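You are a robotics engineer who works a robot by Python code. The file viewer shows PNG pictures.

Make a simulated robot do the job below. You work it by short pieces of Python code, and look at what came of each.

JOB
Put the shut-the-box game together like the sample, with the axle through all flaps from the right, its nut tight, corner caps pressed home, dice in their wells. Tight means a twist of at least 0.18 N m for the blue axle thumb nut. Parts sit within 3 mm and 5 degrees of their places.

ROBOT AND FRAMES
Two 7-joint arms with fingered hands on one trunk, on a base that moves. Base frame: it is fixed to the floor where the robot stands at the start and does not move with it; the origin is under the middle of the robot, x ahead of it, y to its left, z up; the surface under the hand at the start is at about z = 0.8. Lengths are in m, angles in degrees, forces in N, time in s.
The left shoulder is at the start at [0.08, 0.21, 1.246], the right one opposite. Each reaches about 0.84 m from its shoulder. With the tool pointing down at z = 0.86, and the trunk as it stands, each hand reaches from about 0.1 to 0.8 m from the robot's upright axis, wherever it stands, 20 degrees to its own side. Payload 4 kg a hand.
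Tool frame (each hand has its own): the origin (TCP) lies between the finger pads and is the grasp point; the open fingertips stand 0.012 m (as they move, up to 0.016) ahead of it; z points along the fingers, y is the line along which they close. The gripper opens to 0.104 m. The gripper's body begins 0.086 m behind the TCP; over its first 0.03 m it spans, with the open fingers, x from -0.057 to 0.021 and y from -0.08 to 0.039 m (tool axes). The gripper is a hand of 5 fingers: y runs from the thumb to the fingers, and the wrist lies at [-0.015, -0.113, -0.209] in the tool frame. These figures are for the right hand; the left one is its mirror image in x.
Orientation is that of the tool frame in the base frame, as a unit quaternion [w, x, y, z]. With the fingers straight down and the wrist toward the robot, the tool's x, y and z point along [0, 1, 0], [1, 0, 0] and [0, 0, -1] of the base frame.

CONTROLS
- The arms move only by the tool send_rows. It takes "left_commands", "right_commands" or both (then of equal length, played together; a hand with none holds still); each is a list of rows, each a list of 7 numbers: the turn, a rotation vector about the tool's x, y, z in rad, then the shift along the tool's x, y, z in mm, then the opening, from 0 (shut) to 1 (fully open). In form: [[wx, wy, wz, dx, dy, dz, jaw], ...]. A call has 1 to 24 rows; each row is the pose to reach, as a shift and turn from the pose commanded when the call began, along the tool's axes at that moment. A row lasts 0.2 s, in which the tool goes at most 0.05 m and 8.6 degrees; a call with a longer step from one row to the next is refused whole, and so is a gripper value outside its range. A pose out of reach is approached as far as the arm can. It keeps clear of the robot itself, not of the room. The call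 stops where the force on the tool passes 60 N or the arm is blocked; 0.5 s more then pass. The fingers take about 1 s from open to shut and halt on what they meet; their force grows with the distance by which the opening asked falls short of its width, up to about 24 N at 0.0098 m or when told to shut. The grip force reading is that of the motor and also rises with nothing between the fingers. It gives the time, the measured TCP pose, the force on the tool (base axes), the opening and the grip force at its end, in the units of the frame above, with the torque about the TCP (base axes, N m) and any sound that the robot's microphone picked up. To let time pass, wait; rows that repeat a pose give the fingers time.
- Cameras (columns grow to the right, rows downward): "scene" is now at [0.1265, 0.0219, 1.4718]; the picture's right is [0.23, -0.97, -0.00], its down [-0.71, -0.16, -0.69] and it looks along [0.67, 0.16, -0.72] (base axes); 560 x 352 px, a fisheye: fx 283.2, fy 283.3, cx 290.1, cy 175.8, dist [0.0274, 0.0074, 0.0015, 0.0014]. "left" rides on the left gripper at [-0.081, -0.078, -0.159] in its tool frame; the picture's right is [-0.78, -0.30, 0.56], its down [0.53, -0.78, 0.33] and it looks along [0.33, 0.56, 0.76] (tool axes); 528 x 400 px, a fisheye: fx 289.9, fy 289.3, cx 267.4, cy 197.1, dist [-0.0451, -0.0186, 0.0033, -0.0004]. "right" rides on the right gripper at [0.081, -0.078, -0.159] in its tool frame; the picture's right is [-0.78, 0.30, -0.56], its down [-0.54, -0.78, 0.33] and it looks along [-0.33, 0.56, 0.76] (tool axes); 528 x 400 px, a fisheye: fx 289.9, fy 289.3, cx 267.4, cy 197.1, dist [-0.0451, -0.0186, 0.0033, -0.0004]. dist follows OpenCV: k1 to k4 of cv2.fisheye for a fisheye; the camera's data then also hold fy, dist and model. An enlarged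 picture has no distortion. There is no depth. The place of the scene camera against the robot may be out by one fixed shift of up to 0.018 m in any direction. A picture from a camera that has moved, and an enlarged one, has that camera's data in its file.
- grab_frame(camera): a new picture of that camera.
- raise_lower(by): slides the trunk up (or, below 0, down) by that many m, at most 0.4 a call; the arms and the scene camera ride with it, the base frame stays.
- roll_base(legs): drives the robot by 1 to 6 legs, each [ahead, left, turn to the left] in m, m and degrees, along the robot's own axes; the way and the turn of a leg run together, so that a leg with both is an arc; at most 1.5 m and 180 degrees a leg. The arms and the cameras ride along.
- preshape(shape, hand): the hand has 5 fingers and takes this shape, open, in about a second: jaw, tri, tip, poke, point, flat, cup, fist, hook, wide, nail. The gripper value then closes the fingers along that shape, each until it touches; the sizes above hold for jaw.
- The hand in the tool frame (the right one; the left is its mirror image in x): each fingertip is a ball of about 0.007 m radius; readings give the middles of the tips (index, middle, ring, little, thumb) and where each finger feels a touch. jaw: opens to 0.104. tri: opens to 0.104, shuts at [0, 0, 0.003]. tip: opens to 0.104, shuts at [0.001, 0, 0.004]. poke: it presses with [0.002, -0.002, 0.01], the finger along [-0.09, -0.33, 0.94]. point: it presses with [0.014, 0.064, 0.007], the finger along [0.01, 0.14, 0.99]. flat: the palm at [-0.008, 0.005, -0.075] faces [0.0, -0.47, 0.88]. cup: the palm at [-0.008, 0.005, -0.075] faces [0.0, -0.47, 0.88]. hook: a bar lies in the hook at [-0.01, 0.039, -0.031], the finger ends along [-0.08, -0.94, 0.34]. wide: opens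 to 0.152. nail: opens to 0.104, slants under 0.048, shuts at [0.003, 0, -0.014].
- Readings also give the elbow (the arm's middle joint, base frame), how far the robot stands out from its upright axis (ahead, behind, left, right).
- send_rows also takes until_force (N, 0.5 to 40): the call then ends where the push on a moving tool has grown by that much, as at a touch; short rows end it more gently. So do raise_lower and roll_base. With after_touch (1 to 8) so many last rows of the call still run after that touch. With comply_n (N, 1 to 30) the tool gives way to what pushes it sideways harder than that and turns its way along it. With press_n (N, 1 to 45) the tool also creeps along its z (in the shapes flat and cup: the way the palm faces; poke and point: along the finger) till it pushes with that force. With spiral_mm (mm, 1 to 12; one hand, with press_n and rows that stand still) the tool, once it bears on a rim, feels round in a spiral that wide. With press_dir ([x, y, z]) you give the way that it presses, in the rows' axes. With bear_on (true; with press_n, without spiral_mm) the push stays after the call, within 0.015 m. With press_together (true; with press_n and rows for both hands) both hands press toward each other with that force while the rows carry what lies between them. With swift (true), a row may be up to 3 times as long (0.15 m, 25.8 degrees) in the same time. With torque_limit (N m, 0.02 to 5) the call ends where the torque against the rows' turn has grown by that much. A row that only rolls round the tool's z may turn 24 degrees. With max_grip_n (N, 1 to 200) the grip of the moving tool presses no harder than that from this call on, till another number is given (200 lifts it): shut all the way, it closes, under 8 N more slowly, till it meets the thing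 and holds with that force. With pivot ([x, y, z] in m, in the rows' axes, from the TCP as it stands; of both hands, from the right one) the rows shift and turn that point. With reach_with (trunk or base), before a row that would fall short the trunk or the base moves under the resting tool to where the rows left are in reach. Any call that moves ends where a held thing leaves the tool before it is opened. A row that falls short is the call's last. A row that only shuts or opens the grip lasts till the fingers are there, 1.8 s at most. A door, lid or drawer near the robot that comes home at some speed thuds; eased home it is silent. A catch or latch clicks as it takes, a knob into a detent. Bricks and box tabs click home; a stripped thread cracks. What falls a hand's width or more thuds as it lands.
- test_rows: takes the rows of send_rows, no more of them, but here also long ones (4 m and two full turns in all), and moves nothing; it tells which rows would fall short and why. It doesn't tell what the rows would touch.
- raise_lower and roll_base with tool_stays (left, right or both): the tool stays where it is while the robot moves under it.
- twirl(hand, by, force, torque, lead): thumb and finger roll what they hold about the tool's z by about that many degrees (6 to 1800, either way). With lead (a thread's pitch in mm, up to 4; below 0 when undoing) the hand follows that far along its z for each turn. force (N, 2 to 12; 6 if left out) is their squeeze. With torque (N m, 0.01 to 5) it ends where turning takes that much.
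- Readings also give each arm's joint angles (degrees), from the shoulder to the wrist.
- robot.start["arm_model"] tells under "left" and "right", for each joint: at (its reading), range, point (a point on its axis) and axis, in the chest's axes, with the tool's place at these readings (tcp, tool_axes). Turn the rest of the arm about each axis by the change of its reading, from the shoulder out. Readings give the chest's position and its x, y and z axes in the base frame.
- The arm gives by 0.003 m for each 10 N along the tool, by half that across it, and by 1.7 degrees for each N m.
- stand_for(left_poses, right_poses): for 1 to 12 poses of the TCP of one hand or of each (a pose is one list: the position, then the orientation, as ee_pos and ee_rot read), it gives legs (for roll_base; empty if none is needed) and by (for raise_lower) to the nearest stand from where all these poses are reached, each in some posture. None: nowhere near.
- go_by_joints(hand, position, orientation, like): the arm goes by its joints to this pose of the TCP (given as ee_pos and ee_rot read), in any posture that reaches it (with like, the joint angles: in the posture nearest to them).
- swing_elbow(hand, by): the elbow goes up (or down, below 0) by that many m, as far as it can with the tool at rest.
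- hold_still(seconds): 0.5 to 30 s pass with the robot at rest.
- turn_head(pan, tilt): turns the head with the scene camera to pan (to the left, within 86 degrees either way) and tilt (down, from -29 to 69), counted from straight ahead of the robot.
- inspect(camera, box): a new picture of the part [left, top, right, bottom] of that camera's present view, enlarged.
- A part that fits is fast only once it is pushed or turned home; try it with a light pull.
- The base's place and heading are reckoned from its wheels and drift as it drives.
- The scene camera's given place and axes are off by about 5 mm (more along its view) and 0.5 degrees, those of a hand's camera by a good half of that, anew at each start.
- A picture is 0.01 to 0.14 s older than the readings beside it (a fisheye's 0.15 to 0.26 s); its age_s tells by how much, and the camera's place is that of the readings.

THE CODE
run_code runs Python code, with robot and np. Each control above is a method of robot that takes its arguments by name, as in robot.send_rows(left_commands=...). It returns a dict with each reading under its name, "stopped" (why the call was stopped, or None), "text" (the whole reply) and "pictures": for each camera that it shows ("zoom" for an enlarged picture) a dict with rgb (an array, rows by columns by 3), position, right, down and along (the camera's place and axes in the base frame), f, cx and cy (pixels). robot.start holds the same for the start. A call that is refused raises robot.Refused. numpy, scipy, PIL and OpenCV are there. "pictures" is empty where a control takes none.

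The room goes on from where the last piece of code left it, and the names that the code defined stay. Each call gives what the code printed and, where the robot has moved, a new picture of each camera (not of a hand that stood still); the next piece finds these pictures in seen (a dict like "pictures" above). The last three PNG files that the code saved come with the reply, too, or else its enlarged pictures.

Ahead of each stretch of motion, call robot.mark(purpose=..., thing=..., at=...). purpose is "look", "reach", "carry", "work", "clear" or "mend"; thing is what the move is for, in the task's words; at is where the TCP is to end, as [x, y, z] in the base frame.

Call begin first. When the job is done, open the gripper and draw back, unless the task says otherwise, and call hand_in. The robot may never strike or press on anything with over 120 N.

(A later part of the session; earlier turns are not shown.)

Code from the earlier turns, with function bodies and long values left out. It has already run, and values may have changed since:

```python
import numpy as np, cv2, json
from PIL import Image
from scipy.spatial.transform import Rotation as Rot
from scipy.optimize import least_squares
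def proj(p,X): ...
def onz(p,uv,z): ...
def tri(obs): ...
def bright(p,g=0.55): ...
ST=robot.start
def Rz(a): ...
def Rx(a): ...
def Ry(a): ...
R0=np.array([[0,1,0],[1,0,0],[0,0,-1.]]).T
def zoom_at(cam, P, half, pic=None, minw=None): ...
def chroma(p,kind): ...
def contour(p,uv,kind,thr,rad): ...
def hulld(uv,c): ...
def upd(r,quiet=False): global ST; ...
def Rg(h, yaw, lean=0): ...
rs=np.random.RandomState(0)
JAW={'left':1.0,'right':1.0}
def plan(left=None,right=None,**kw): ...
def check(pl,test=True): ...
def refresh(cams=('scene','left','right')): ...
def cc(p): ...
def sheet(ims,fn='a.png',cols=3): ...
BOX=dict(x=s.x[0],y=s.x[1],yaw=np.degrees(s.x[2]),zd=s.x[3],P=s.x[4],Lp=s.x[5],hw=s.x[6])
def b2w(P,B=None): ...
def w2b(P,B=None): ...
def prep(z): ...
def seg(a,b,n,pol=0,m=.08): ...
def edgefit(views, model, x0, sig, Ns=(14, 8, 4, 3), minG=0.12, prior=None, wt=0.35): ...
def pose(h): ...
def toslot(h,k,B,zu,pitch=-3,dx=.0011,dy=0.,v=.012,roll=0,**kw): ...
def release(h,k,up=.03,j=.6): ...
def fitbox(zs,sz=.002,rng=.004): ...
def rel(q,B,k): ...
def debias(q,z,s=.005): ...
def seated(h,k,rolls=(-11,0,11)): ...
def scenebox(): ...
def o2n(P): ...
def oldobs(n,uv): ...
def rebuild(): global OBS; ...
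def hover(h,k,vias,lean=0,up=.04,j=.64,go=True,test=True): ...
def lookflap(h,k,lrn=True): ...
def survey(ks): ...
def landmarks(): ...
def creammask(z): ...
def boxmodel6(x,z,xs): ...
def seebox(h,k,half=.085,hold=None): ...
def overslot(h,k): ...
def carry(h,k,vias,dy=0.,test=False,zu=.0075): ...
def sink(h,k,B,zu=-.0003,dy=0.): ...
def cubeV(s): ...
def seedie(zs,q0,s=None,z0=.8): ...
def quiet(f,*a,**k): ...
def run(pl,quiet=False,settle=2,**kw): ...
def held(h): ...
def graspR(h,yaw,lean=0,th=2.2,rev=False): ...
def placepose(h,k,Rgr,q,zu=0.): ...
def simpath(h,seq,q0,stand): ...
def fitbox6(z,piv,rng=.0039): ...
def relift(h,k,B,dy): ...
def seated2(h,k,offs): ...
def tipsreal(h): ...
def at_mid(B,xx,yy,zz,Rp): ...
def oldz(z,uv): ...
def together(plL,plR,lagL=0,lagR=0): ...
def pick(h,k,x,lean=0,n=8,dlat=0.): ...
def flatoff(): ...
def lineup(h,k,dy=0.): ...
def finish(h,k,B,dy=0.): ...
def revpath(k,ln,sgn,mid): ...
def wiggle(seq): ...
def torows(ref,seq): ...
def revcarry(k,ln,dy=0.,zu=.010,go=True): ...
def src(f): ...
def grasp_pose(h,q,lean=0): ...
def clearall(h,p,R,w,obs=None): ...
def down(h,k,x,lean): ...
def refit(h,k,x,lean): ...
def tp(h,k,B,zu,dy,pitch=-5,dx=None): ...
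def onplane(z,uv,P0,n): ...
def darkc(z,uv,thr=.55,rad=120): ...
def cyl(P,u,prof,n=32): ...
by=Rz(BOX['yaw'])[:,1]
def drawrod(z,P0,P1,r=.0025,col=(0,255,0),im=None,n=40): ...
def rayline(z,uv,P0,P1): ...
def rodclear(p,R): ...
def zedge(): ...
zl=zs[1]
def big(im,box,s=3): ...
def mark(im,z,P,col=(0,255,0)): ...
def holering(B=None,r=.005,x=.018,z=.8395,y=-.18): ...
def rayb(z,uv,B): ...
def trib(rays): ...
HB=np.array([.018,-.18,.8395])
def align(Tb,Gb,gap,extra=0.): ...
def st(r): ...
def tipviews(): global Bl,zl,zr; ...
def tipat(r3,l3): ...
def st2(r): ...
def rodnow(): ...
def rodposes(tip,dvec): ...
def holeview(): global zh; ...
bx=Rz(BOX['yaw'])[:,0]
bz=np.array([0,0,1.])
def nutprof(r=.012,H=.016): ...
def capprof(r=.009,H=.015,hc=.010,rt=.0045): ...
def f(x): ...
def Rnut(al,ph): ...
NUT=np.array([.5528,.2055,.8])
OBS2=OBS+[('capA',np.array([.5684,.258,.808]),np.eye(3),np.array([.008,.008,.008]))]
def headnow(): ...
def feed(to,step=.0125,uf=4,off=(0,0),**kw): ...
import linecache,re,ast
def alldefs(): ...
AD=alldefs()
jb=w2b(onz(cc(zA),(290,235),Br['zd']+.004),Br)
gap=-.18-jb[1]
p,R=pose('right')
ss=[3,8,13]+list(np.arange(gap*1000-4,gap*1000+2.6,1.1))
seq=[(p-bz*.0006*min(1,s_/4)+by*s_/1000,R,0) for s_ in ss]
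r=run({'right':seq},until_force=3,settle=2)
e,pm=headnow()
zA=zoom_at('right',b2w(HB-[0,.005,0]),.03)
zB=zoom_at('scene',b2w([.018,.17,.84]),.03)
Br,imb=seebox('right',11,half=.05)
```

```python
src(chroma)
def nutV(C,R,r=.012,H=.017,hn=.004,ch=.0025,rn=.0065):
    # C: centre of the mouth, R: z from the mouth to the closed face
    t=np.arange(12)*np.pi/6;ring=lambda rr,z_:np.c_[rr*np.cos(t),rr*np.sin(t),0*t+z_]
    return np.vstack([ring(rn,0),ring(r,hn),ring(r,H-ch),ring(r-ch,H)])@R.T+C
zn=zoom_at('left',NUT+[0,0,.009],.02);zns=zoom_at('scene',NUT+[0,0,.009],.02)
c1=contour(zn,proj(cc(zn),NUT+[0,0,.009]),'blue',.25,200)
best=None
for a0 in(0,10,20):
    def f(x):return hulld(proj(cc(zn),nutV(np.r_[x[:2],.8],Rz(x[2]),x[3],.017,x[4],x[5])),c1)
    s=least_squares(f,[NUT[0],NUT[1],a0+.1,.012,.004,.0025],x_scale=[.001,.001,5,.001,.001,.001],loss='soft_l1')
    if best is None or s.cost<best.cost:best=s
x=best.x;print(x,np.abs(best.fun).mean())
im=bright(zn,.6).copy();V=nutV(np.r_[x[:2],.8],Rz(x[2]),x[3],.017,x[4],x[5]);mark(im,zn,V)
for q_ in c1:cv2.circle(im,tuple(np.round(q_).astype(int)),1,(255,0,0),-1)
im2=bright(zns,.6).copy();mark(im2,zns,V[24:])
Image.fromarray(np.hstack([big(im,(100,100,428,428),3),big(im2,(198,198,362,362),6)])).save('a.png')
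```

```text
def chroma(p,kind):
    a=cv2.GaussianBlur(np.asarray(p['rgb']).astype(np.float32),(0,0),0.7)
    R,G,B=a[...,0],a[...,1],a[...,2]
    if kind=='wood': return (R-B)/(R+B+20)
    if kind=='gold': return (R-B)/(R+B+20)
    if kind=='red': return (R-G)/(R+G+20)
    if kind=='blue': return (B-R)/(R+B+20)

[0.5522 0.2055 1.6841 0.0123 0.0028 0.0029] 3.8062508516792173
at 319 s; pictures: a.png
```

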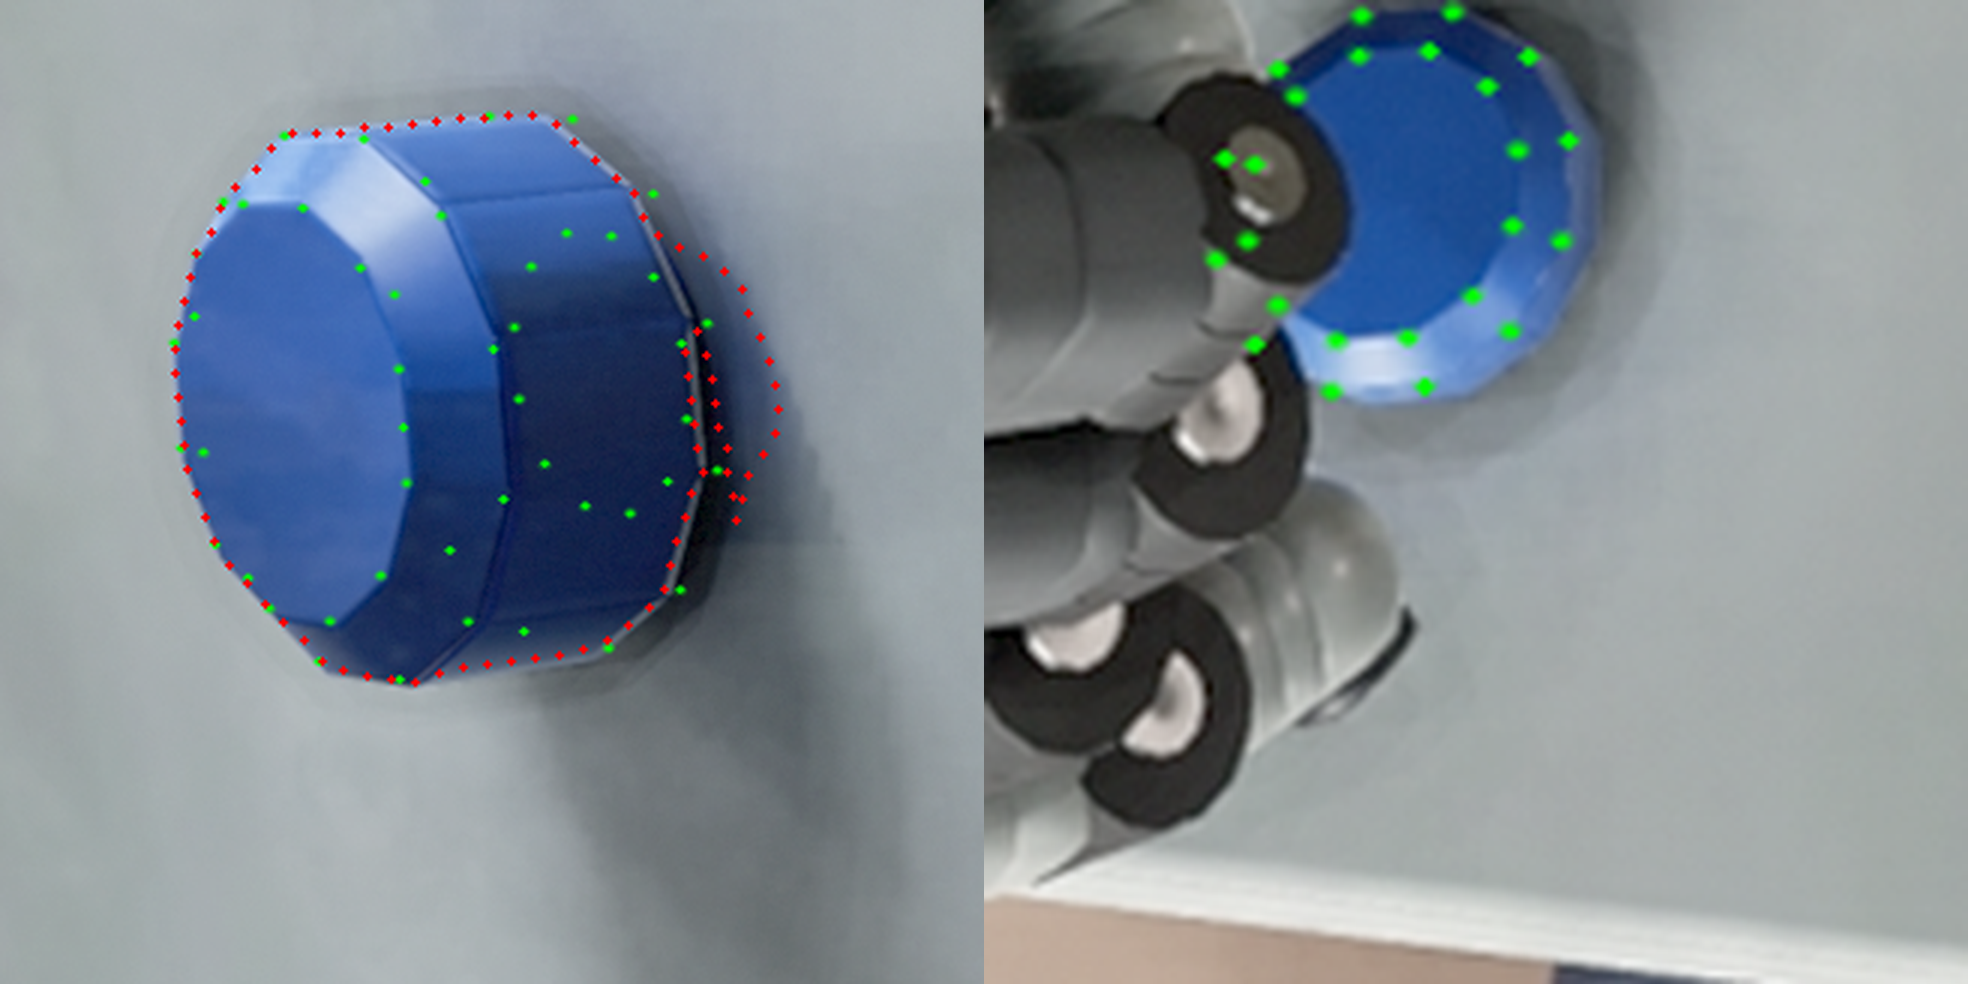

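```python
NUT=np.r_[x[:2],.8];NY=x[2];h='left'
RN=Rz(-163.3)@R0@Ry(35)@Rx(0);RN=Rg('left',-163.3,-35)
RN=RN@Rx(-2.2) if (RN@Rx(-2.2)@[0,1,0])[2]>(RN@Rx(2.2)@[0,1,0])[2] else RN@Rx(2.2)
tN=np.array([0,-.0003,.0042]);pN=NUT+[0,0,.0099]-RN@tN;print(pN,RN@[0,1,0],clearall('left',pN,RN,.04,OBS2))
robot.mark(purpose='reach',thing='blue axle thumb nut',at=list(pN))
r=run(plan(left=[(pN+[0,0,.012],RN,.38),(pN,RN,.36)],v=.016,blend=.005,ramp=1.5))
def nutfit(z,C,R,free,thr=.3):
    c=contour(z,proj(cc(z),C+R@[0,0,.009]),'blue',thr,230)
    def mk(x):
        y=np.zeros(6);y[list(free)]=x;return C+y[:3]*.001,Rot.from_rotvec(np.radians(y[3:])).as_matrix()@R
    def f(x):
        e=hulld(proj(cc(z),nutV(*mk(x),.0123,.017,.0036,.0028)),c);return np.r_[np.where(e<0,np.maximum(e,-1.5)+.02*e,np.minimum(e,2)+.05*e),x*.1]
    s=min((least_squares(f,x0,loss='soft_l1') for x0 in [np.zeros(len(free))+1e-3]+[rs.normal(0,1.2,len(free)) for _ in range(8)]),key=lambda s:s.cost);C2,R2=mk(s.x)
    im=bright(z,.6).copy();mark(im,z,nutV(C2,R2,.0123,.017,.0036,.0028))
    for q_ in c:cv2.circle(im,tuple(np.round(q_).astype(int)),1,(255,0,0),-1)
    return C2,R2,np.round(s.x,2),im
zn=zoom_at('left',NUT+[0,0,.009],.03);C2,R2,dx_,im=nutfit(zn,NUT,Rz(NY),(0,1));p,R=pose('left');print(dx_,'nut rim centre in tool',np.round(R.T@(C2+[0,0,.0099]-p)*1000,1),'tips z',tipsreal('left')[:,2],ST.get('left_mean force'));Image.fromarray(big(im,(0,0,528,528),2)).save('a.png')
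```

```text
[0.5514 0.2078 0.8133] [-0.9634 -0.2661  0.0314] {'tip': (18, 'capA'), 'index': (20, 'table'), 'thumb': (15, 'capA'), 'curl': (35, 'capA'), 'palm': (65, 'capA'), 'wrist': (65, 'front'), 'cam': (37, 'wall'), 'bracket': (58, 'peg')}
left t 320.9 pos [0.5513 0.2063 0.8137] err [-0.1 -1.5  0.3] [-0.1 -0.1  0. ] F [-1.0, -0.5, 3.1] w 0.0369 g 0.0 elbow [0.43 0.54 1.1 ] q [  92   67 -137  119   97  -73 -155]
[ 0.69 -0.01] nut rim centre in tool [-1.2 -1.5  3.7] tips z [0.8104 0.8093] [-0.68, 0.37, 1.63]
at 321 s; pictures: scene, left, a.png
```

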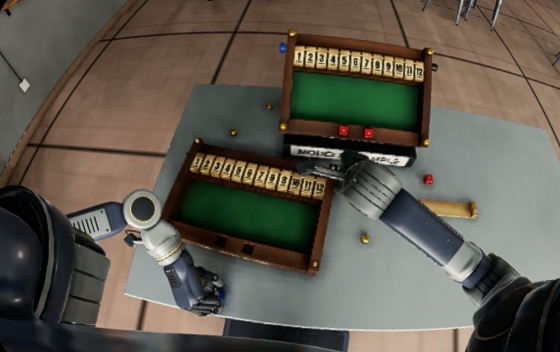

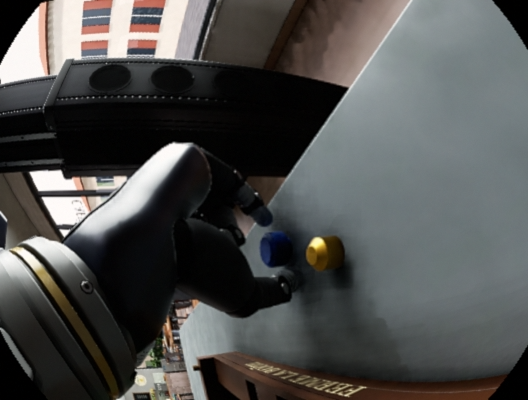

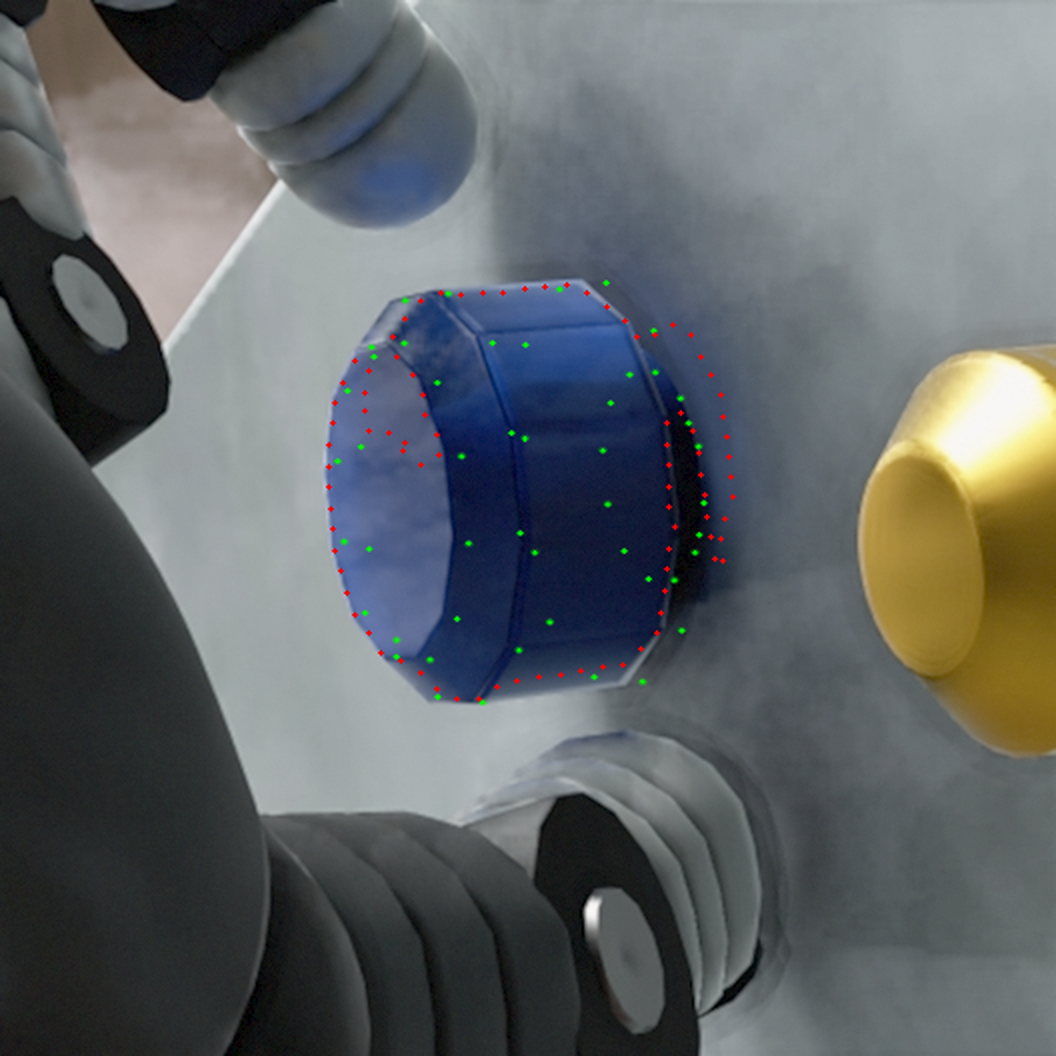

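```python
print(r['text'])
p,R=pose('left');zs=[zoom_at('scene',p,.03),zoom_at('scene',p+R@[-.081,-.078,-.159],.04),zoom_at('left',p+R@[0,-.03,0],.03)];sheet([bright(z,.6) for z in zs]);print(p+R@[-.081,-.078,-.159])
```

```text
clock: 320.9
left_ee_pos: [0.5505, 0.2081, 0.813]
left_ee_rot: [0.194, 0.761, -0.575, 0.231]
left_ft_force: [-1.0, -0.5, 3.1]
left_mean force: [-0.68, 0.37, 1.63]
left_wrist_torque: [0.02, -0.05, -0.01]
left_gripper_width: 0.0369
left_grasp_force: 0.0
left_shape: tip
left_fingertips: [[0.0, 0.0252, 0.0038], [0.0087, -0.0045, -0.0488], [0.0252, -0.0069, -0.0552], [0.0366, -0.007, -0.0602], [0.0008, -0.026, 0.0038]]
left_touch: [-, -, -, -, [-0.0037, -0.0299, 0.012]]
left_joint angles: [92.5, 67.1, -137.0, 118.9, 97.0, -72.8, -155.0]
left_elbow: [0.4319, 0.5398, 1.0985]
right_ee_pos: [0.8496, 0.0165, 0.8413]
right_ee_rot: [-0.036, 0.713, 0.7, 0.035]
right_ft_force: [1.5, -2.7, -0.9]
right_mean force: [0.77, -2.16, -1.14]
right_wrist_torque: [0.0, 0.01, -0.04]
right_gripper_width: 0.017
right_grasp_force: 13.5
right_shape: tip
right_fingertips: [[0.0005, 0.015, 0.0049], [-0.0081, -0.0026, -0.0591], [-0.0259, -0.0047, -0.066], [-0.037, -0.0052, -0.0709], [-0.0001, -0.0135, 0.0018]]
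right_touch: [[0.0009, 0.0112, 0.0032], -, -, -, [-0.0002, -0.0081, 0.0032]]
right_joint angles: [47.6, 36.4, -99.3, 114.3, 4.3, -85.9, 69.8]
right_elbow: [0.6454, -0.2931, 0.959]
left joints allow a turn about the tool's z of: [60.0, -50.0]
trunk travel left (down, up): [-0.575, 0.265]
robot x, y, heading: [0.427, 0.0464, 5.6]
stands out: [0.462, 0.27, 0.566, 0.429]
chest position: [0.4284, 0.0456, 1.1998]
chest axes: [[0.9953, 0.0967, -0.0014], [-0.0967, 0.9953, -0.0002], [0.0014, 0.0004, 1.0]]
head pan, tilt: [8.0, 60.0]
[0.5868 0.3798 0.8947]
at 321 s; pictures: a.png
```

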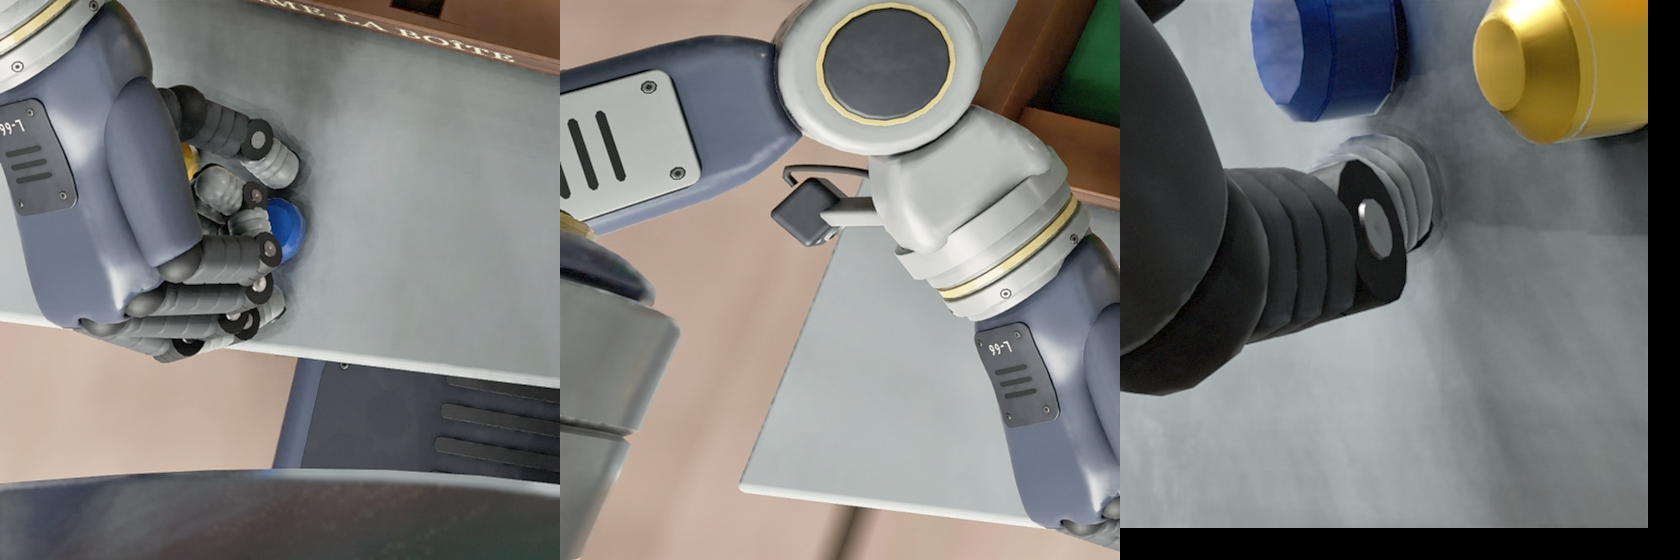

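```python
p,R=pose('left');dW=(C2+[0,0,.0099])-(p+R@tN);dW[2]=.0007;dT=R.T@dW*1000;print(dW,dT)
r=upd(robot.send_rows(left_commands=[[0,0,0,*dT,.31],[0,0,0,*dT,.28],[0,0,0,*dT,0]],max_grip_n=14));JAW['left']=0.;refresh();st2(r)
zn=zoom_at('left',C2+[0,0,.009],.025)
def nutV(C,R,r=.0123,H=.017,hn=.0045,ch=.0028,rn=.0065):
    hn=.0045;t=np.arange(12)*np.pi/6;ring=lambda rr,z_:np.c_[rr*np.cos(t),rr*np.sin(t),0*t+z_]
    return np.vstack([ring(rn,0),ring(r,hn),ring(r,H-ch),ring(r-ch,H)])@R.T+C
def nutmodel(x,z,xs):
    # x: shift mm (3), turn deg (3) about the rim centre, from z['N0']
    C0,R0_=z['N0'];t=np.arange(12)*np.pi/6;ring=lambda rr,z_:np.c_[rr*np.cos(t),rr*np.sin(t),0*t+z_]
    rings=[ring(.0123,.0045),ring(.0123,.0142),ring(.0095,.017)];cen=np.array([0,0,.0094])
    def T_(y):
        Rr=Rot.from_rotvec(np.radians(y[3:])).as_matrix()@R0_;return C0+R0_@cen+y[:3]*.001-Rr@cen,Rr
    if z.get('_nk')!=tuple(xs):
        C,Rr=T_(xs);cam=Rr.T@(cc(z)['position']-C);E=[]
        def vis(a,n):return (cam-a)@n>0
        for i in range(12):
            j=(i+1)%12;am=t[i]+np.pi/12;ns=np.array([np.cos(am),np.sin(am),0]);nc=ns+[0,0,1];nsp=np.array([np.cos(am-np.pi/6),np.sin(am-np.pi/6),0])
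            fs,fc,ft,fb=vis(rings[0][i],ns),vis(rings[1][i],nc),cam[2]>.017,cam[2]<.0045;fsp=vis(rings[0][i],nsp)
            if fs or fb:E+=seg(rings[0][i],rings[0][j],3,0,.2)
            if fs or fc:E+=seg(rings[1][i],rings[1][j],3,0,.2)
            if fc or ft:E+=seg(rings[2][i],rings[2][j],2,0,.3)
            if fs or fsp:E+=seg(rings[0][i],rings[1][i],4,0,.15)
        P=np.array([e[0] for e in E]);Tt=np.array([e[1] for e in E]);uv=proj(cc(z),P@Rr.T+C);m=cv2.dilate((chroma(z,'blue')>.16).astype(np.uint8),np.ones((13,13)));iu=np.clip(uv,0,np.array(m.shape[::-1])-1).astype(int);k=m[iu[:,1],iu[:,0]]>0
        z['_nk']=tuple(xs);z['_np']=(P[k],Tt[k])
    P,Tt=z['_np'];C,Rr=T_(x);z['_T']=T_;return P@Rr.T+C,Tt@Rr.T,np.zeros(len(P))
def seenut(zs,C,R,sig=(1.5,1.5,1.5,3,3,3),tries=6):
    for z in zs:z['N0']=(C,R);z.pop('_nk',None)
    best=None
    for i in range(tries):
        x0=rs.normal(0,.6,6)*np.array(sig)*(i>0);x,out=edgefit(zs,nutmodel,x0,sig,Ns=(8,5,3,3),prior=np.zeros(6),minG=.05);n=sum(o[1] for o in out)
        if best is None or n>best[0]:best=(n,x,out)
    n,x,out=best;nutmodel(x,zs[0],x);C2,R2=zs[0]['_T'](x);print('nut fit',np.round(x,2),'n',n);return C2,R2,[o[0] for o in out]
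C3,R3,ims=seenut([zn],C2,Rz(NY),sig=(1.5,1.5,.5,1,1,6));p,R=pose('left');NH=(R.T@(C3-p),R.T@R3);print(np.round(NH[0]*1000,1),NH[1][:,2]);Image.fromarray(big(ims[0],(0,0,528,528),2)).save('a.png')
```

```text
[0.0008 0.0015 0.0007] [-0.5955 -1.1478 -1.3179]
left [0.5513, 0.209, 0.813] {'ft_force': [0.2, 0.0, 2.7], 'mean force': [0.1, 0.1, 0.72], 'gripper_width': 0.0236, 'grasp_force': 14.1, 'touch': [[-0.0004, 0.0125, 0.0032], None, None, None, [-0.0002, -0.0108, 0.0023]]} [[-0.0011, 0.0172, 0.0031], [0.0, -0.016, 0.002]]
right [0.8497, 0.0165, 0.8413] {'ft_force': [-0.1, -2.1, -0.8], 'mean force': [0.36, -2.12, -1.21], 'gripper_width': 0.017, 'grasp_force': 14.1, 'touch': [[0.0005, 0.0105, 0.0029], None, None, None, [0.0002, -0.0085, 0.0032]]} [[0.0005, 0.015, 0.0049], [-0.0001, -0.0135, 0.0018]]
nut fit [-1.04  1.49  0.75  0.17  0.52 -3.93] n 48
[-6.6 -0.3 11.1] [ 0.5789  0.0252 -0.815 ]
at 323 s; pictures: scene, left, a.png
```

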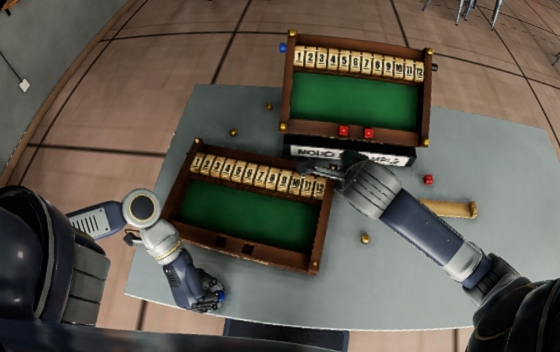

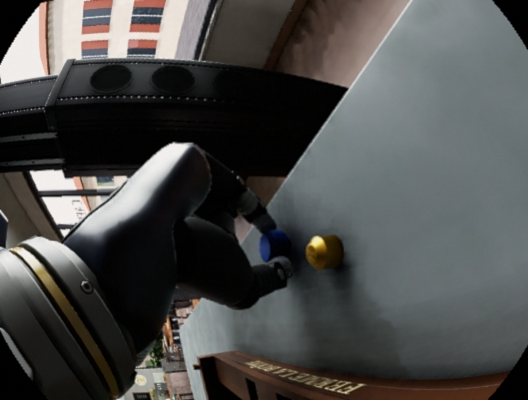

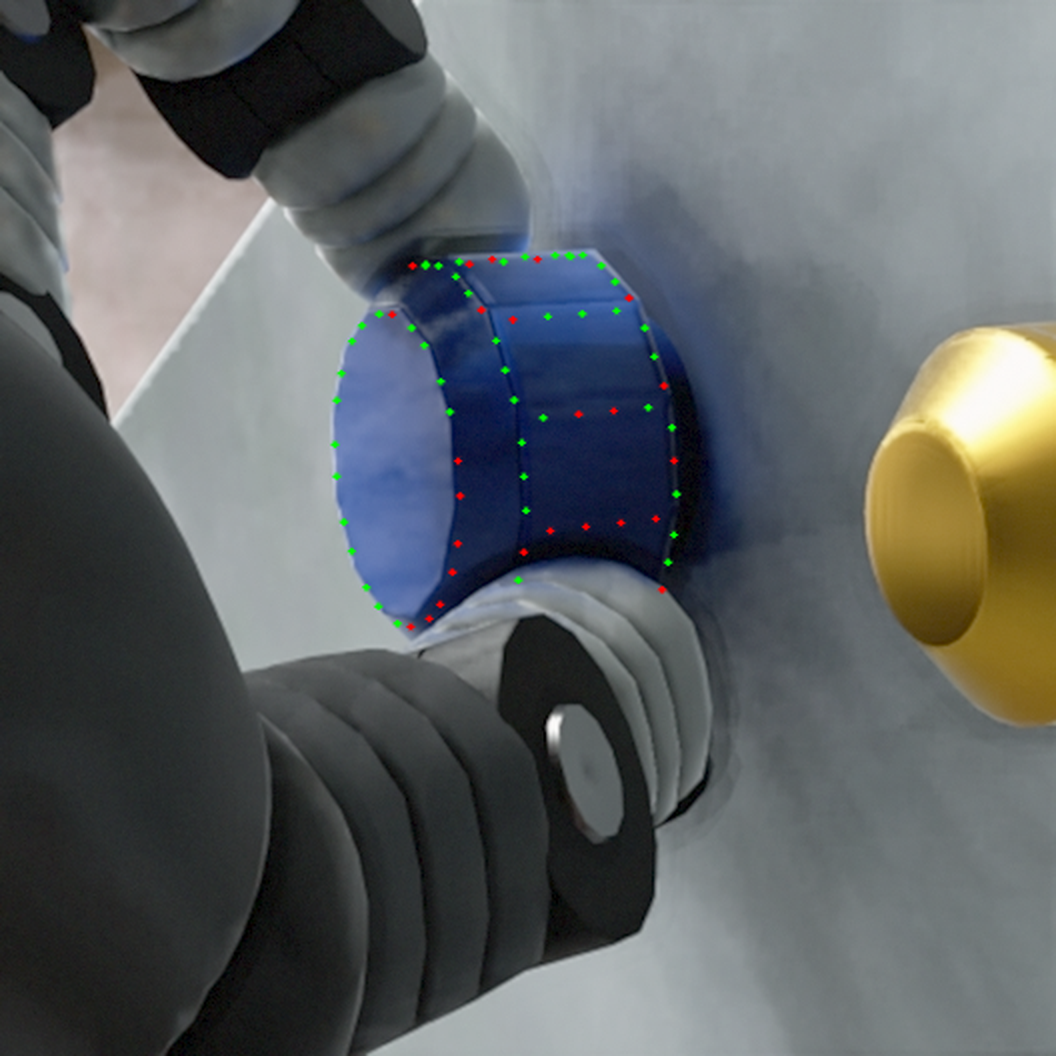

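```python
HL=np.array([.018,.18,.8387])
def minrot(a,b):
    ax=np.cross(a,b);s_=np.linalg.norm(ax);return np.eye(3) if s_<1e-9 else Rot.from_rotvec(ax/s_*np.arctan2(s_,a@b)).as_matrix()
def nutpose(mouth,ph,al=35):
    R=Rnut(al,ph);R=minrot(R@NH[1][:,2],by)@R;return mouth-R@NH[0],R
PH0=-45
p1,R1=nutpose(b2w(HL+[0,.012+.008,0]),PH0);p0,R0_=pose('left')
rv=Rot.from_matrix(R0_.T@R1).as_rotvec();print(np.degrees(np.linalg.norm(rv)),p1)
def sl(t):return R0_@Rot.from_rotvec(rv*t).as_matrix()
wp=[(p0+[0,0,.06],None,0),([.62,.31,.92],sl(.25),0),([.76,.44,.91],sl(.72),0),(p1+[-.005,.035,.025],R1,0),(p1,R1,0)]
pl=plan(left=wp,v=.04,blend=.03,ramp=2.5);check(pl)
print([(i,min(clearall('left',p,R,.024,OBS2).items(),key=lambda kv:kv[1])) for i,(p,R,j) in enumerate(pl['left'])][::2])
seq=[(*nutpose(b2w(HL+[0,.008,0]),ph),0) for ph in np.arange(PH0,50,7.5)]
check({'left':pl['left']+seq});print([min(clearall('left',p,R,.024).values()) for p,R,j in seq])
```

```text
159.09107451724014 [0.8468 0.4179 0.8395]
left rows 25 clearance ((11, 'curl', 'table'), 24)
   left hand would fall short: row 6, 7, 8, 9, 10, 11, 12, 13, 14, 15, 16, 17, 18, 19, 20, 21, 22, 23, 24 (row 6: joint 1, 6, 7 at its end (1 is at the shoulder); short by 0.006 m and 2.0 degrees; another posture of the arm reaches the last pose; with reach_with the robot looks for a place from which the rows are in reach)
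left fingertips at the last pose, as now bent (base frame): [[0.858, 0.416, 0.827], [0.862, 0.471, 0.862], [0.853, 0.486, 0.857], [0.848, 0.498, 0.853], [0.835, 0.416, 0.85]]
[(0, ('thumb', (21, 'capA'))), (2, ('tip', (58, 'capA'))), (4, ('tip', (65, 'capA'))), (6, ('tip', (79, 'front'))), (8, ('tip', (56, 'peg'))), (10, ('tip', (34, 'peg'))), (12, ('tip', (39, 'wall'))), (14, ('tip', (45, 'wall'))), (16, ('tip', (61, 'wall'))), (18, ('tip', (59, 'wall'))), (20, ('index', (54, 'table'))), (22, ('index', (38, 'table'))), (24, ('curl', (11, 'table')))]
left rows 38 clearance ((8, 'curl', 'table'), 25)
   left hand would fall short: row 4, 5, 6, 7, 8, 9, 10, 11, 12, 13, 14, 15, 16, 17, 18, 19, 20, 21, 22, 23 (row 4: joint 1, 6, 7 at its end (1 is at the shoulder); short by 0.006 m and 2.0 degrees; another posture of the arm reaches the last pose; with reach_with the robot looks for a place from which the rows are in reach)
left fingertips at the last pose, as now bent (base frame): [[0.858, 0.404, 0.851], [0.822, 0.458, 0.856], [0.827, 0.474, 0.847], [0.832, 0.485, 0.843], [0.835, 0.404, 0.828]]
[(8, 'table'), (8, 'wall'), (8, 'wall'), (8, 'wall'), (8, 'wall'), (8, 'wall'), (8, 'wall'), (8, 'wall'), (8, 'wall'), (8, 'wall'), (8, 'wall'), (8, 'wall'), (8, 'wall')]
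at 323 s; pictures: scene
```

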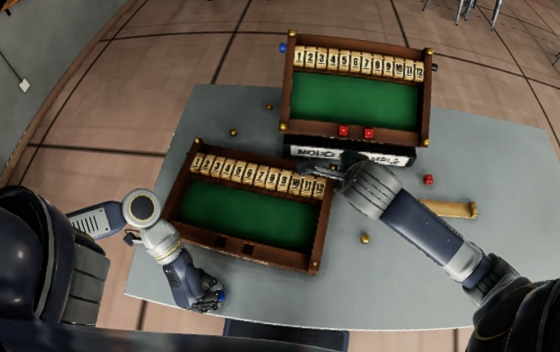

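```python
def Rv(yw,ln,ph):return Rot.from_rotvec(-by*np.radians(ph)).as_matrix()@Rg('left',yw,ln)
for vias in ([([.63,.27,.92],Rv(-125,-15,0)),([.75,.36,.93],Rv(-65,15,-15)),([.82,.45,.90],Rv(-20,42,-35))],
             [([.63,.27,.92],Rv(-125,-10,0)),([.74,.35,.93],Rv(-60,15,0)),([.81,.45,.90],Rv(-15,42,-25))]):
    wp=[(p0+[.005,0,.06],None,0)]+[(a_,b_,0) for a_,b_ in vias]+[(p1+[-.003,.025,.018],R1,0),(p1,R1,0)]
    pl=plan(left=wp,v=.04,blend=.035,ramp=2.5);check({'left':pl['left']+seq})
    print([(i,min(clearall('left',p,R,.024,OBS2).values())) for i,(p,R,j) in enumerate(pl['left'])][::2])
```

```text
left rows 44 clearance ((8, 'curl', 'table'), 31)
   every row is in reach
left fingertips at the last pose, as now bent (base frame): [[0.858, 0.404, 0.851], [0.822, 0.458, 0.856], [0.827, 0.474, 0.847], [0.832, 0.485, 0.843], [0.835, 0.404, 0.828]]
[(0, (21, 'capA')), (2, (58, 'capA')), (4, (60, 'front')), (6, (68, 'front')), (8, (77, 'front')), (10, (72, 'peg')), (12, (67, 'wall')), (14, (65, 'wall')), (16, (68, 'wall')), (18, (60, 'wall')), (20, (51, 'wall')), (22, (47, 'wall')), (24, (54, 'wall')), (26, (50, 'wall')), (28, (39, 'table')), (30, (11, 'table'))]
left rows 44 clearance ((8, 'curl', 'table'), 31)
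   every row is in reach
left fingertips at the last pose, as now bent (base frame): [[0.858, 0.404, 0.851], [0.822, 0.458, 0.856], [0.827, 0.474, 0.847], [0.832, 0.485, 0.843], [0.835, 0.404, 0.828]]
[(0, (21, 'capA')), (2, (58, 'capA')), (4, (60, 'front')), (6, (66, 'front')), (8, (77, 'front')), (10, (74, 'peg')), (12, (68, 'wall')), (14, (65, 'wall')), (16, (67, 'wall')), (18, (60, 'wall')), (20, (51, 'wall')), (22, (48, 'wall')), (24, (58, 'wall')), (26, (51, 'wall')), (28, (39, 'table')), (30, (11, 'table'))]
at 323 s; pictures: scene
```

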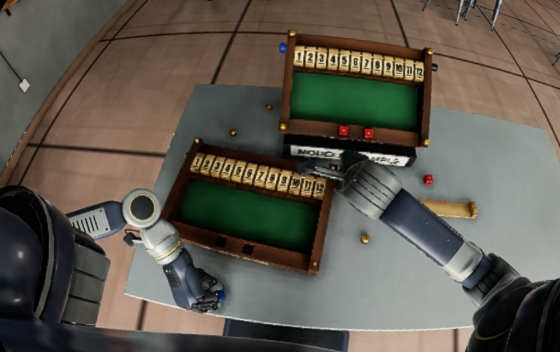

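```python
vias=[([.63,.27,.92],Rv(-125,-15,0)),([.75,.36,.93],Rv(-65,15,-15)),([.82,.45,.90],Rv(-20,42,-35))]
wp=[(p0+[.005,0,.06],None,0)]+[(a_,b_,0) for a_,b_ in vias]+[(p1+[-.003,.025,.018],R1,0),(p1+[0,0,.001],R1,0)]
pl=plan(left=wp,v=.04,blend=.035,ramp=2.5);robot.mark(purpose='carry',thing='blue axle thumb nut',at=list(p1-by*.01))
r=run(pl);st2(r);refresh()
def nutview():
    global zl,zs_
    p,R=pose('left');C=p+R@NH[0];Rn=R@NH[1];zl=zoom_at('left',C-by*.004,.028);zs_=zoom_at('scene',C,.02)
    C2,R2,ims=seenut([zl],C,Rn,sig=(1,1,1,3,3,4))
    im=drawrod(zl,b2w(HL),b2w(HL+[0,.012,0]),im=ims[0],n=7,col=(255,255,0));im2=drawrod(zs_,b2w(HL),b2w(HL+[0,.012,0]),n=5,col=(255,255,0));mark(im2,zs_,nutV(C2,R2))
    Image.fromarray(np.hstack([big(im,(44,44,484,484),2),big(im2,(170,170,390,390),4)])).save('a.png')
    print('mouth vs axis',np.round((w2b(C2)-HL)*1000,1),'axis',np.round(Rz(BOX['yaw']).T@R2[:,2],3));return C2,R2
Cn,Rn=nutview()
```

```text
left t 330.2 pos [0.8481 0.4183 0.8403] err [ 1.3  0.4 -0.2] [ 0.3 -0.   0.1] F [0.1, 0.0, -0.5] w 0.0216 g 14.2 elbow [0.57 0.54 1.14] q [  64   77 -114   52  137  -72    7]
left [0.8479, 0.4171, 0.8404] {'ft_force': [0.1, 0.0, -0.5], 'mean force': [0.18, -0.34, -0.19], 'gripper_width': 0.0216, 'grasp_force': 14.2, 'touch': [[-0.0013, 0.0131, 0.003], None, None, None, [0.0004, -0.0113, 0.0034]]} [[-0.0011, 0.0172, 0.0031], [-0.0003, -0.0162, 0.0031]]
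right [0.8497, 0.0166, 0.8413] {'ft_force': [-0.4, -2.4, -2.0], 'mean force': [-0.31, -3.19, -1.49], 'gripper_width': 0.0182, 'grasp_force': 13.9, 'touch': [[0.0009, 0.0108, 0.0024], None, None, None, [-0.0002, -0.0078, 0.0024]]} [[0.0009, 0.0165, 0.0036], [-0.0007, -0.0139, 0.0022]]
nut fit [ 0.61 -0.31  0.65 -1.29 -1.19 -0.56] n 50
mouth vs axis [ 1.9 20.1  1.6] axis [ 0.009  1.    -0.018]
at 330 s; pictures: scene, left, a.png
```

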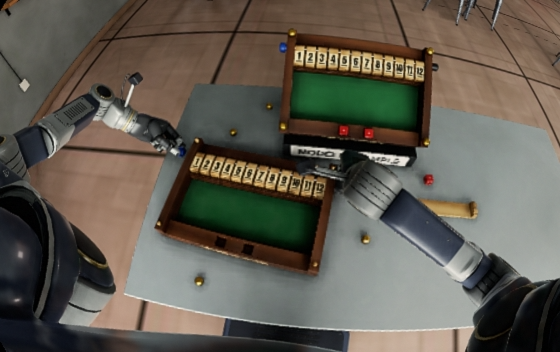

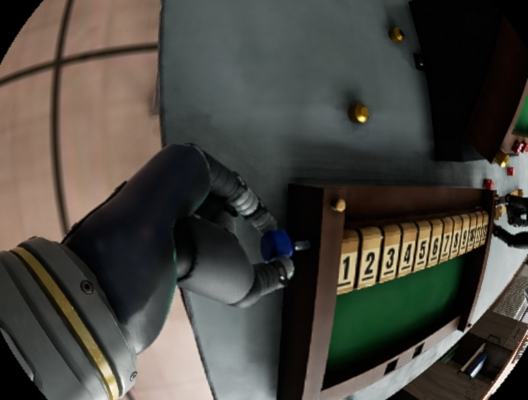

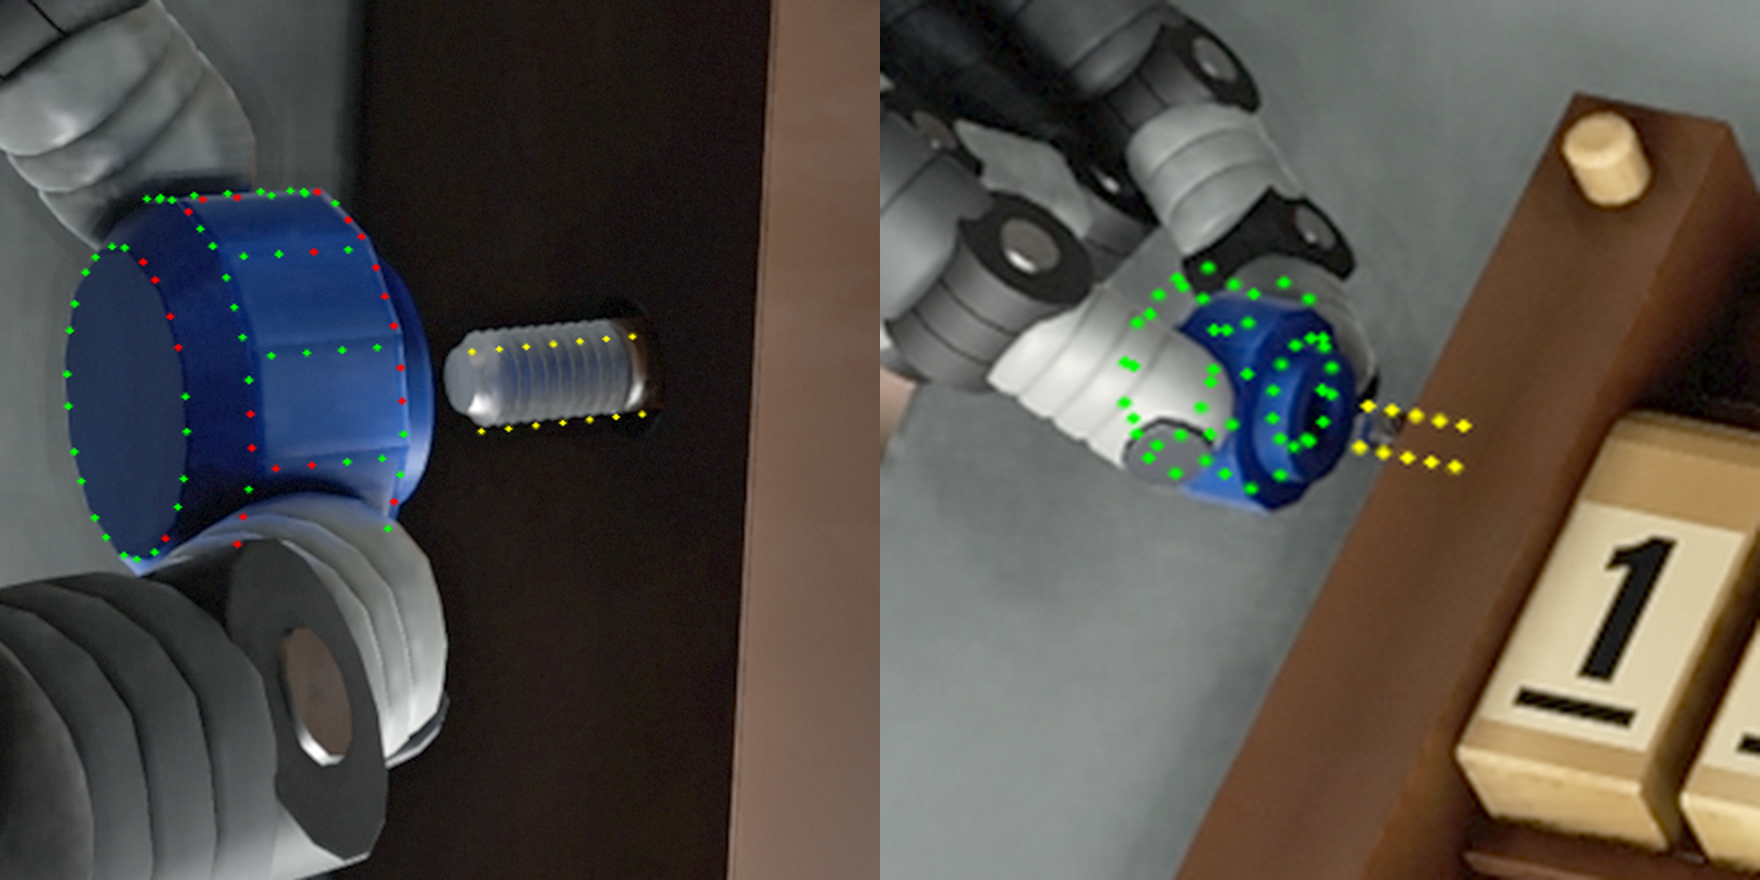

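```python
c_=proj(cc(zs_),b2w(HL+[0,.015,0]));x0_,y0_=int(c_[0])-45,int(c_[1])-45;print(x0_,y0_)
acc=np.mean([np.asarray(zoom_at('scene',pose('left')[0]+pose('left')[1]@NH[0],.02)['rgb']).astype(float) for _ in range(4)],0)
im=(np.clip(acc/255,0,1)**.5*255).astype(np.uint8)
Image.fromarray(big(im,(x0_,y0_,x0_+90,y0_+90),10)).save('a.png')
print('left px of mouth',proj(cc(zl),Cn),'cam',cc(zl)['position'],'scene px model mouth',(proj(cc(zs_),Cn)-[x0_,y0_])*10,'tip',(proj(cc(zs_),b2w(HL+[0,.0127,0]))-[x0_,y0_])*10)
```

```text
239 229
left px of mouth [232.3211 233.7742] cam [0.9017 0.5    1.012 ] scene px model mouth [361.257  387.5167] tip [501.3982 468.8481]
at 330 s; pictures: a.png
```

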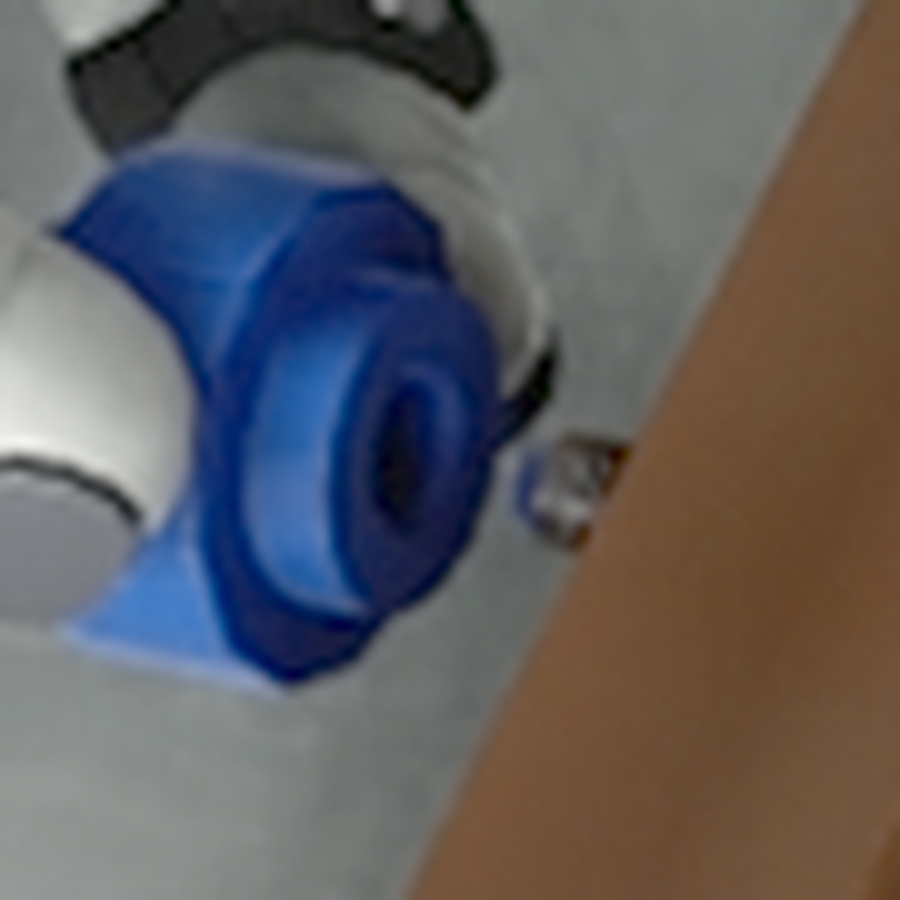

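```python
M,rm=tri([(cc(zl),(230.5,233.8)),(cc(zs_),(239+41.8-.45,229+44.8-.45))]);Tt_,rt=tri([(cc(zl),(275,234)),(cc(zs_),(239+53-.45,229+48.7-.45))])
print(np.round((w2b(M)-HL)*1000,1),rm,np.round((w2b(Tt_)-HL)*1000,1),rt,'delta',np.round((w2b(M)-w2b(Tt_))*1000,1))
for yy in(.012,.0127,.0135):print('left-only tip',np.round((w2b(onplane(zl,(275,234),b2w(HL+[0,yy,0]),by))-HL)*1000,1))
print('wall hole',np.round((w2b(onplane(zl,(44+319,44+184),b2w(HL),by))-HL)*1000,1))
Bl,imb=seebox('left',2,half=.05);Image.fromarray(imb).save('a.png')
```

```text
[ 1.1 18.4 -1.6] [0.2, 0.2] [ 0.3 12.2 -1.5] [0.0, 0.0] delta [ 0.7  6.2 -0.1]
left-only tip [ 0.2 12.  -1.8]
left-only tip [ 0.6 12.7 -0.6]
left-only tip [ 1.  13.5  0.8]
wall hole [0.4 0.  0.1]
left box [0.8313 0.2048 1.1061 0.8333] [-0.07 -0.01] n 148
at 330 s; pictures: a.png
```

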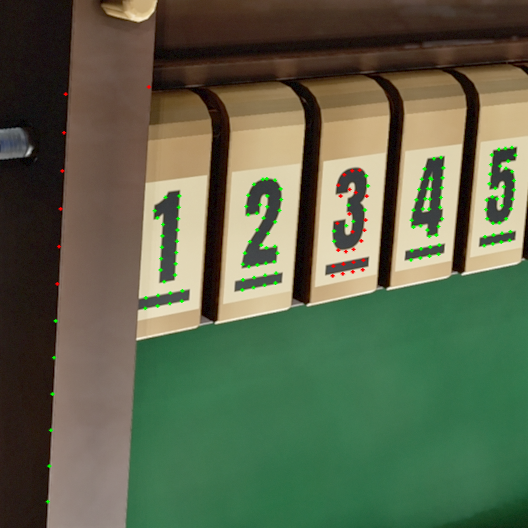

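```python
robot.mark(purpose='work',thing='blue axle thumb nut onto the axle',at=list(p1-by*.018))
p,R=pose('left');NH=(R.T@(Cn-p),R.T@Rn);dl=-bx*.0008-bz*.0004;PB0=p.copy()
ss=[1.5,3.5,5.5,7,8.2,9.4,10.6,11.8,13,14.2,15.4,16.6,17.8]
r=run({'left':[(p+dl*min(1,s_/3)-by*s_/1000,R,0) for s_ in ss]},until_force=3,settle=2);st2(r);print(r['text'][-250:]);refresh();print('advanced',(PB0-pose('left')[0])@by)
Cn,Rn=nutview()
```

```text
left t 333.2 pos [0.8468 0.4023 0.8401] err [-0.7  1.8  0.2] [ 0.  0. -0.] F [1.4, -0.2, 0.9] w 0.0216 g 14.2 elbow [0.57 0.54 1.14] q [  64   77 -114   56  136  -70   10]
STOPPED: stopped in row 13 (left hand): the force on the tool changed by as much as was asked; the commanded pose now lies on the row's line, as far along as t
left [0.8463, 0.403, 0.8392] {'ft_force': [1.4, -0.2, 0.9], 'gripper_width': 0.0216, 'grasp_force': 14.2, 'touch': [[-0.0008, 0.0126, 0.0036], None, None, None, [0.0004, -0.0105, 0.0027]]} [[-0.0011, 0.0172, 0.0031], [-0.0003, -0.0162, 0.0031]]
right [0.8497, 0.0166, 0.8413] {'ft_force': [-0.9, -2.5, -1.8], 'gripper_width': 0.0182, 'grasp_force': 14.1, 'touch': [[0.0013, 0.0106, 0.0022], None, None, None, [-0.0001, -0.0074, 0.0034]]} [[0.0009, 0.0165, 0.0036], [-0.0007, -0.0139, 0.0022]]
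-0.0024], [-0.0967, 0.9953, -0.0004], [0.0024, 0.0006, 1.0]]
head pan, tilt: [8.0, 60.0]
stopped in row 13 (left hand): the force on the tool changed by as much as was asked; the commanded pose now lies on the row's line, as far along as the tool got
advanced 0.01596421487310278
nut fit [0.97 0.41 0.96 0.43 0.08 0.9 ] n 53
mouth vs axis [1.5 4.5 2.3] axis [-0.006  1.    -0.01 ]
at 333 s; pictures: scene, left, a.png
```

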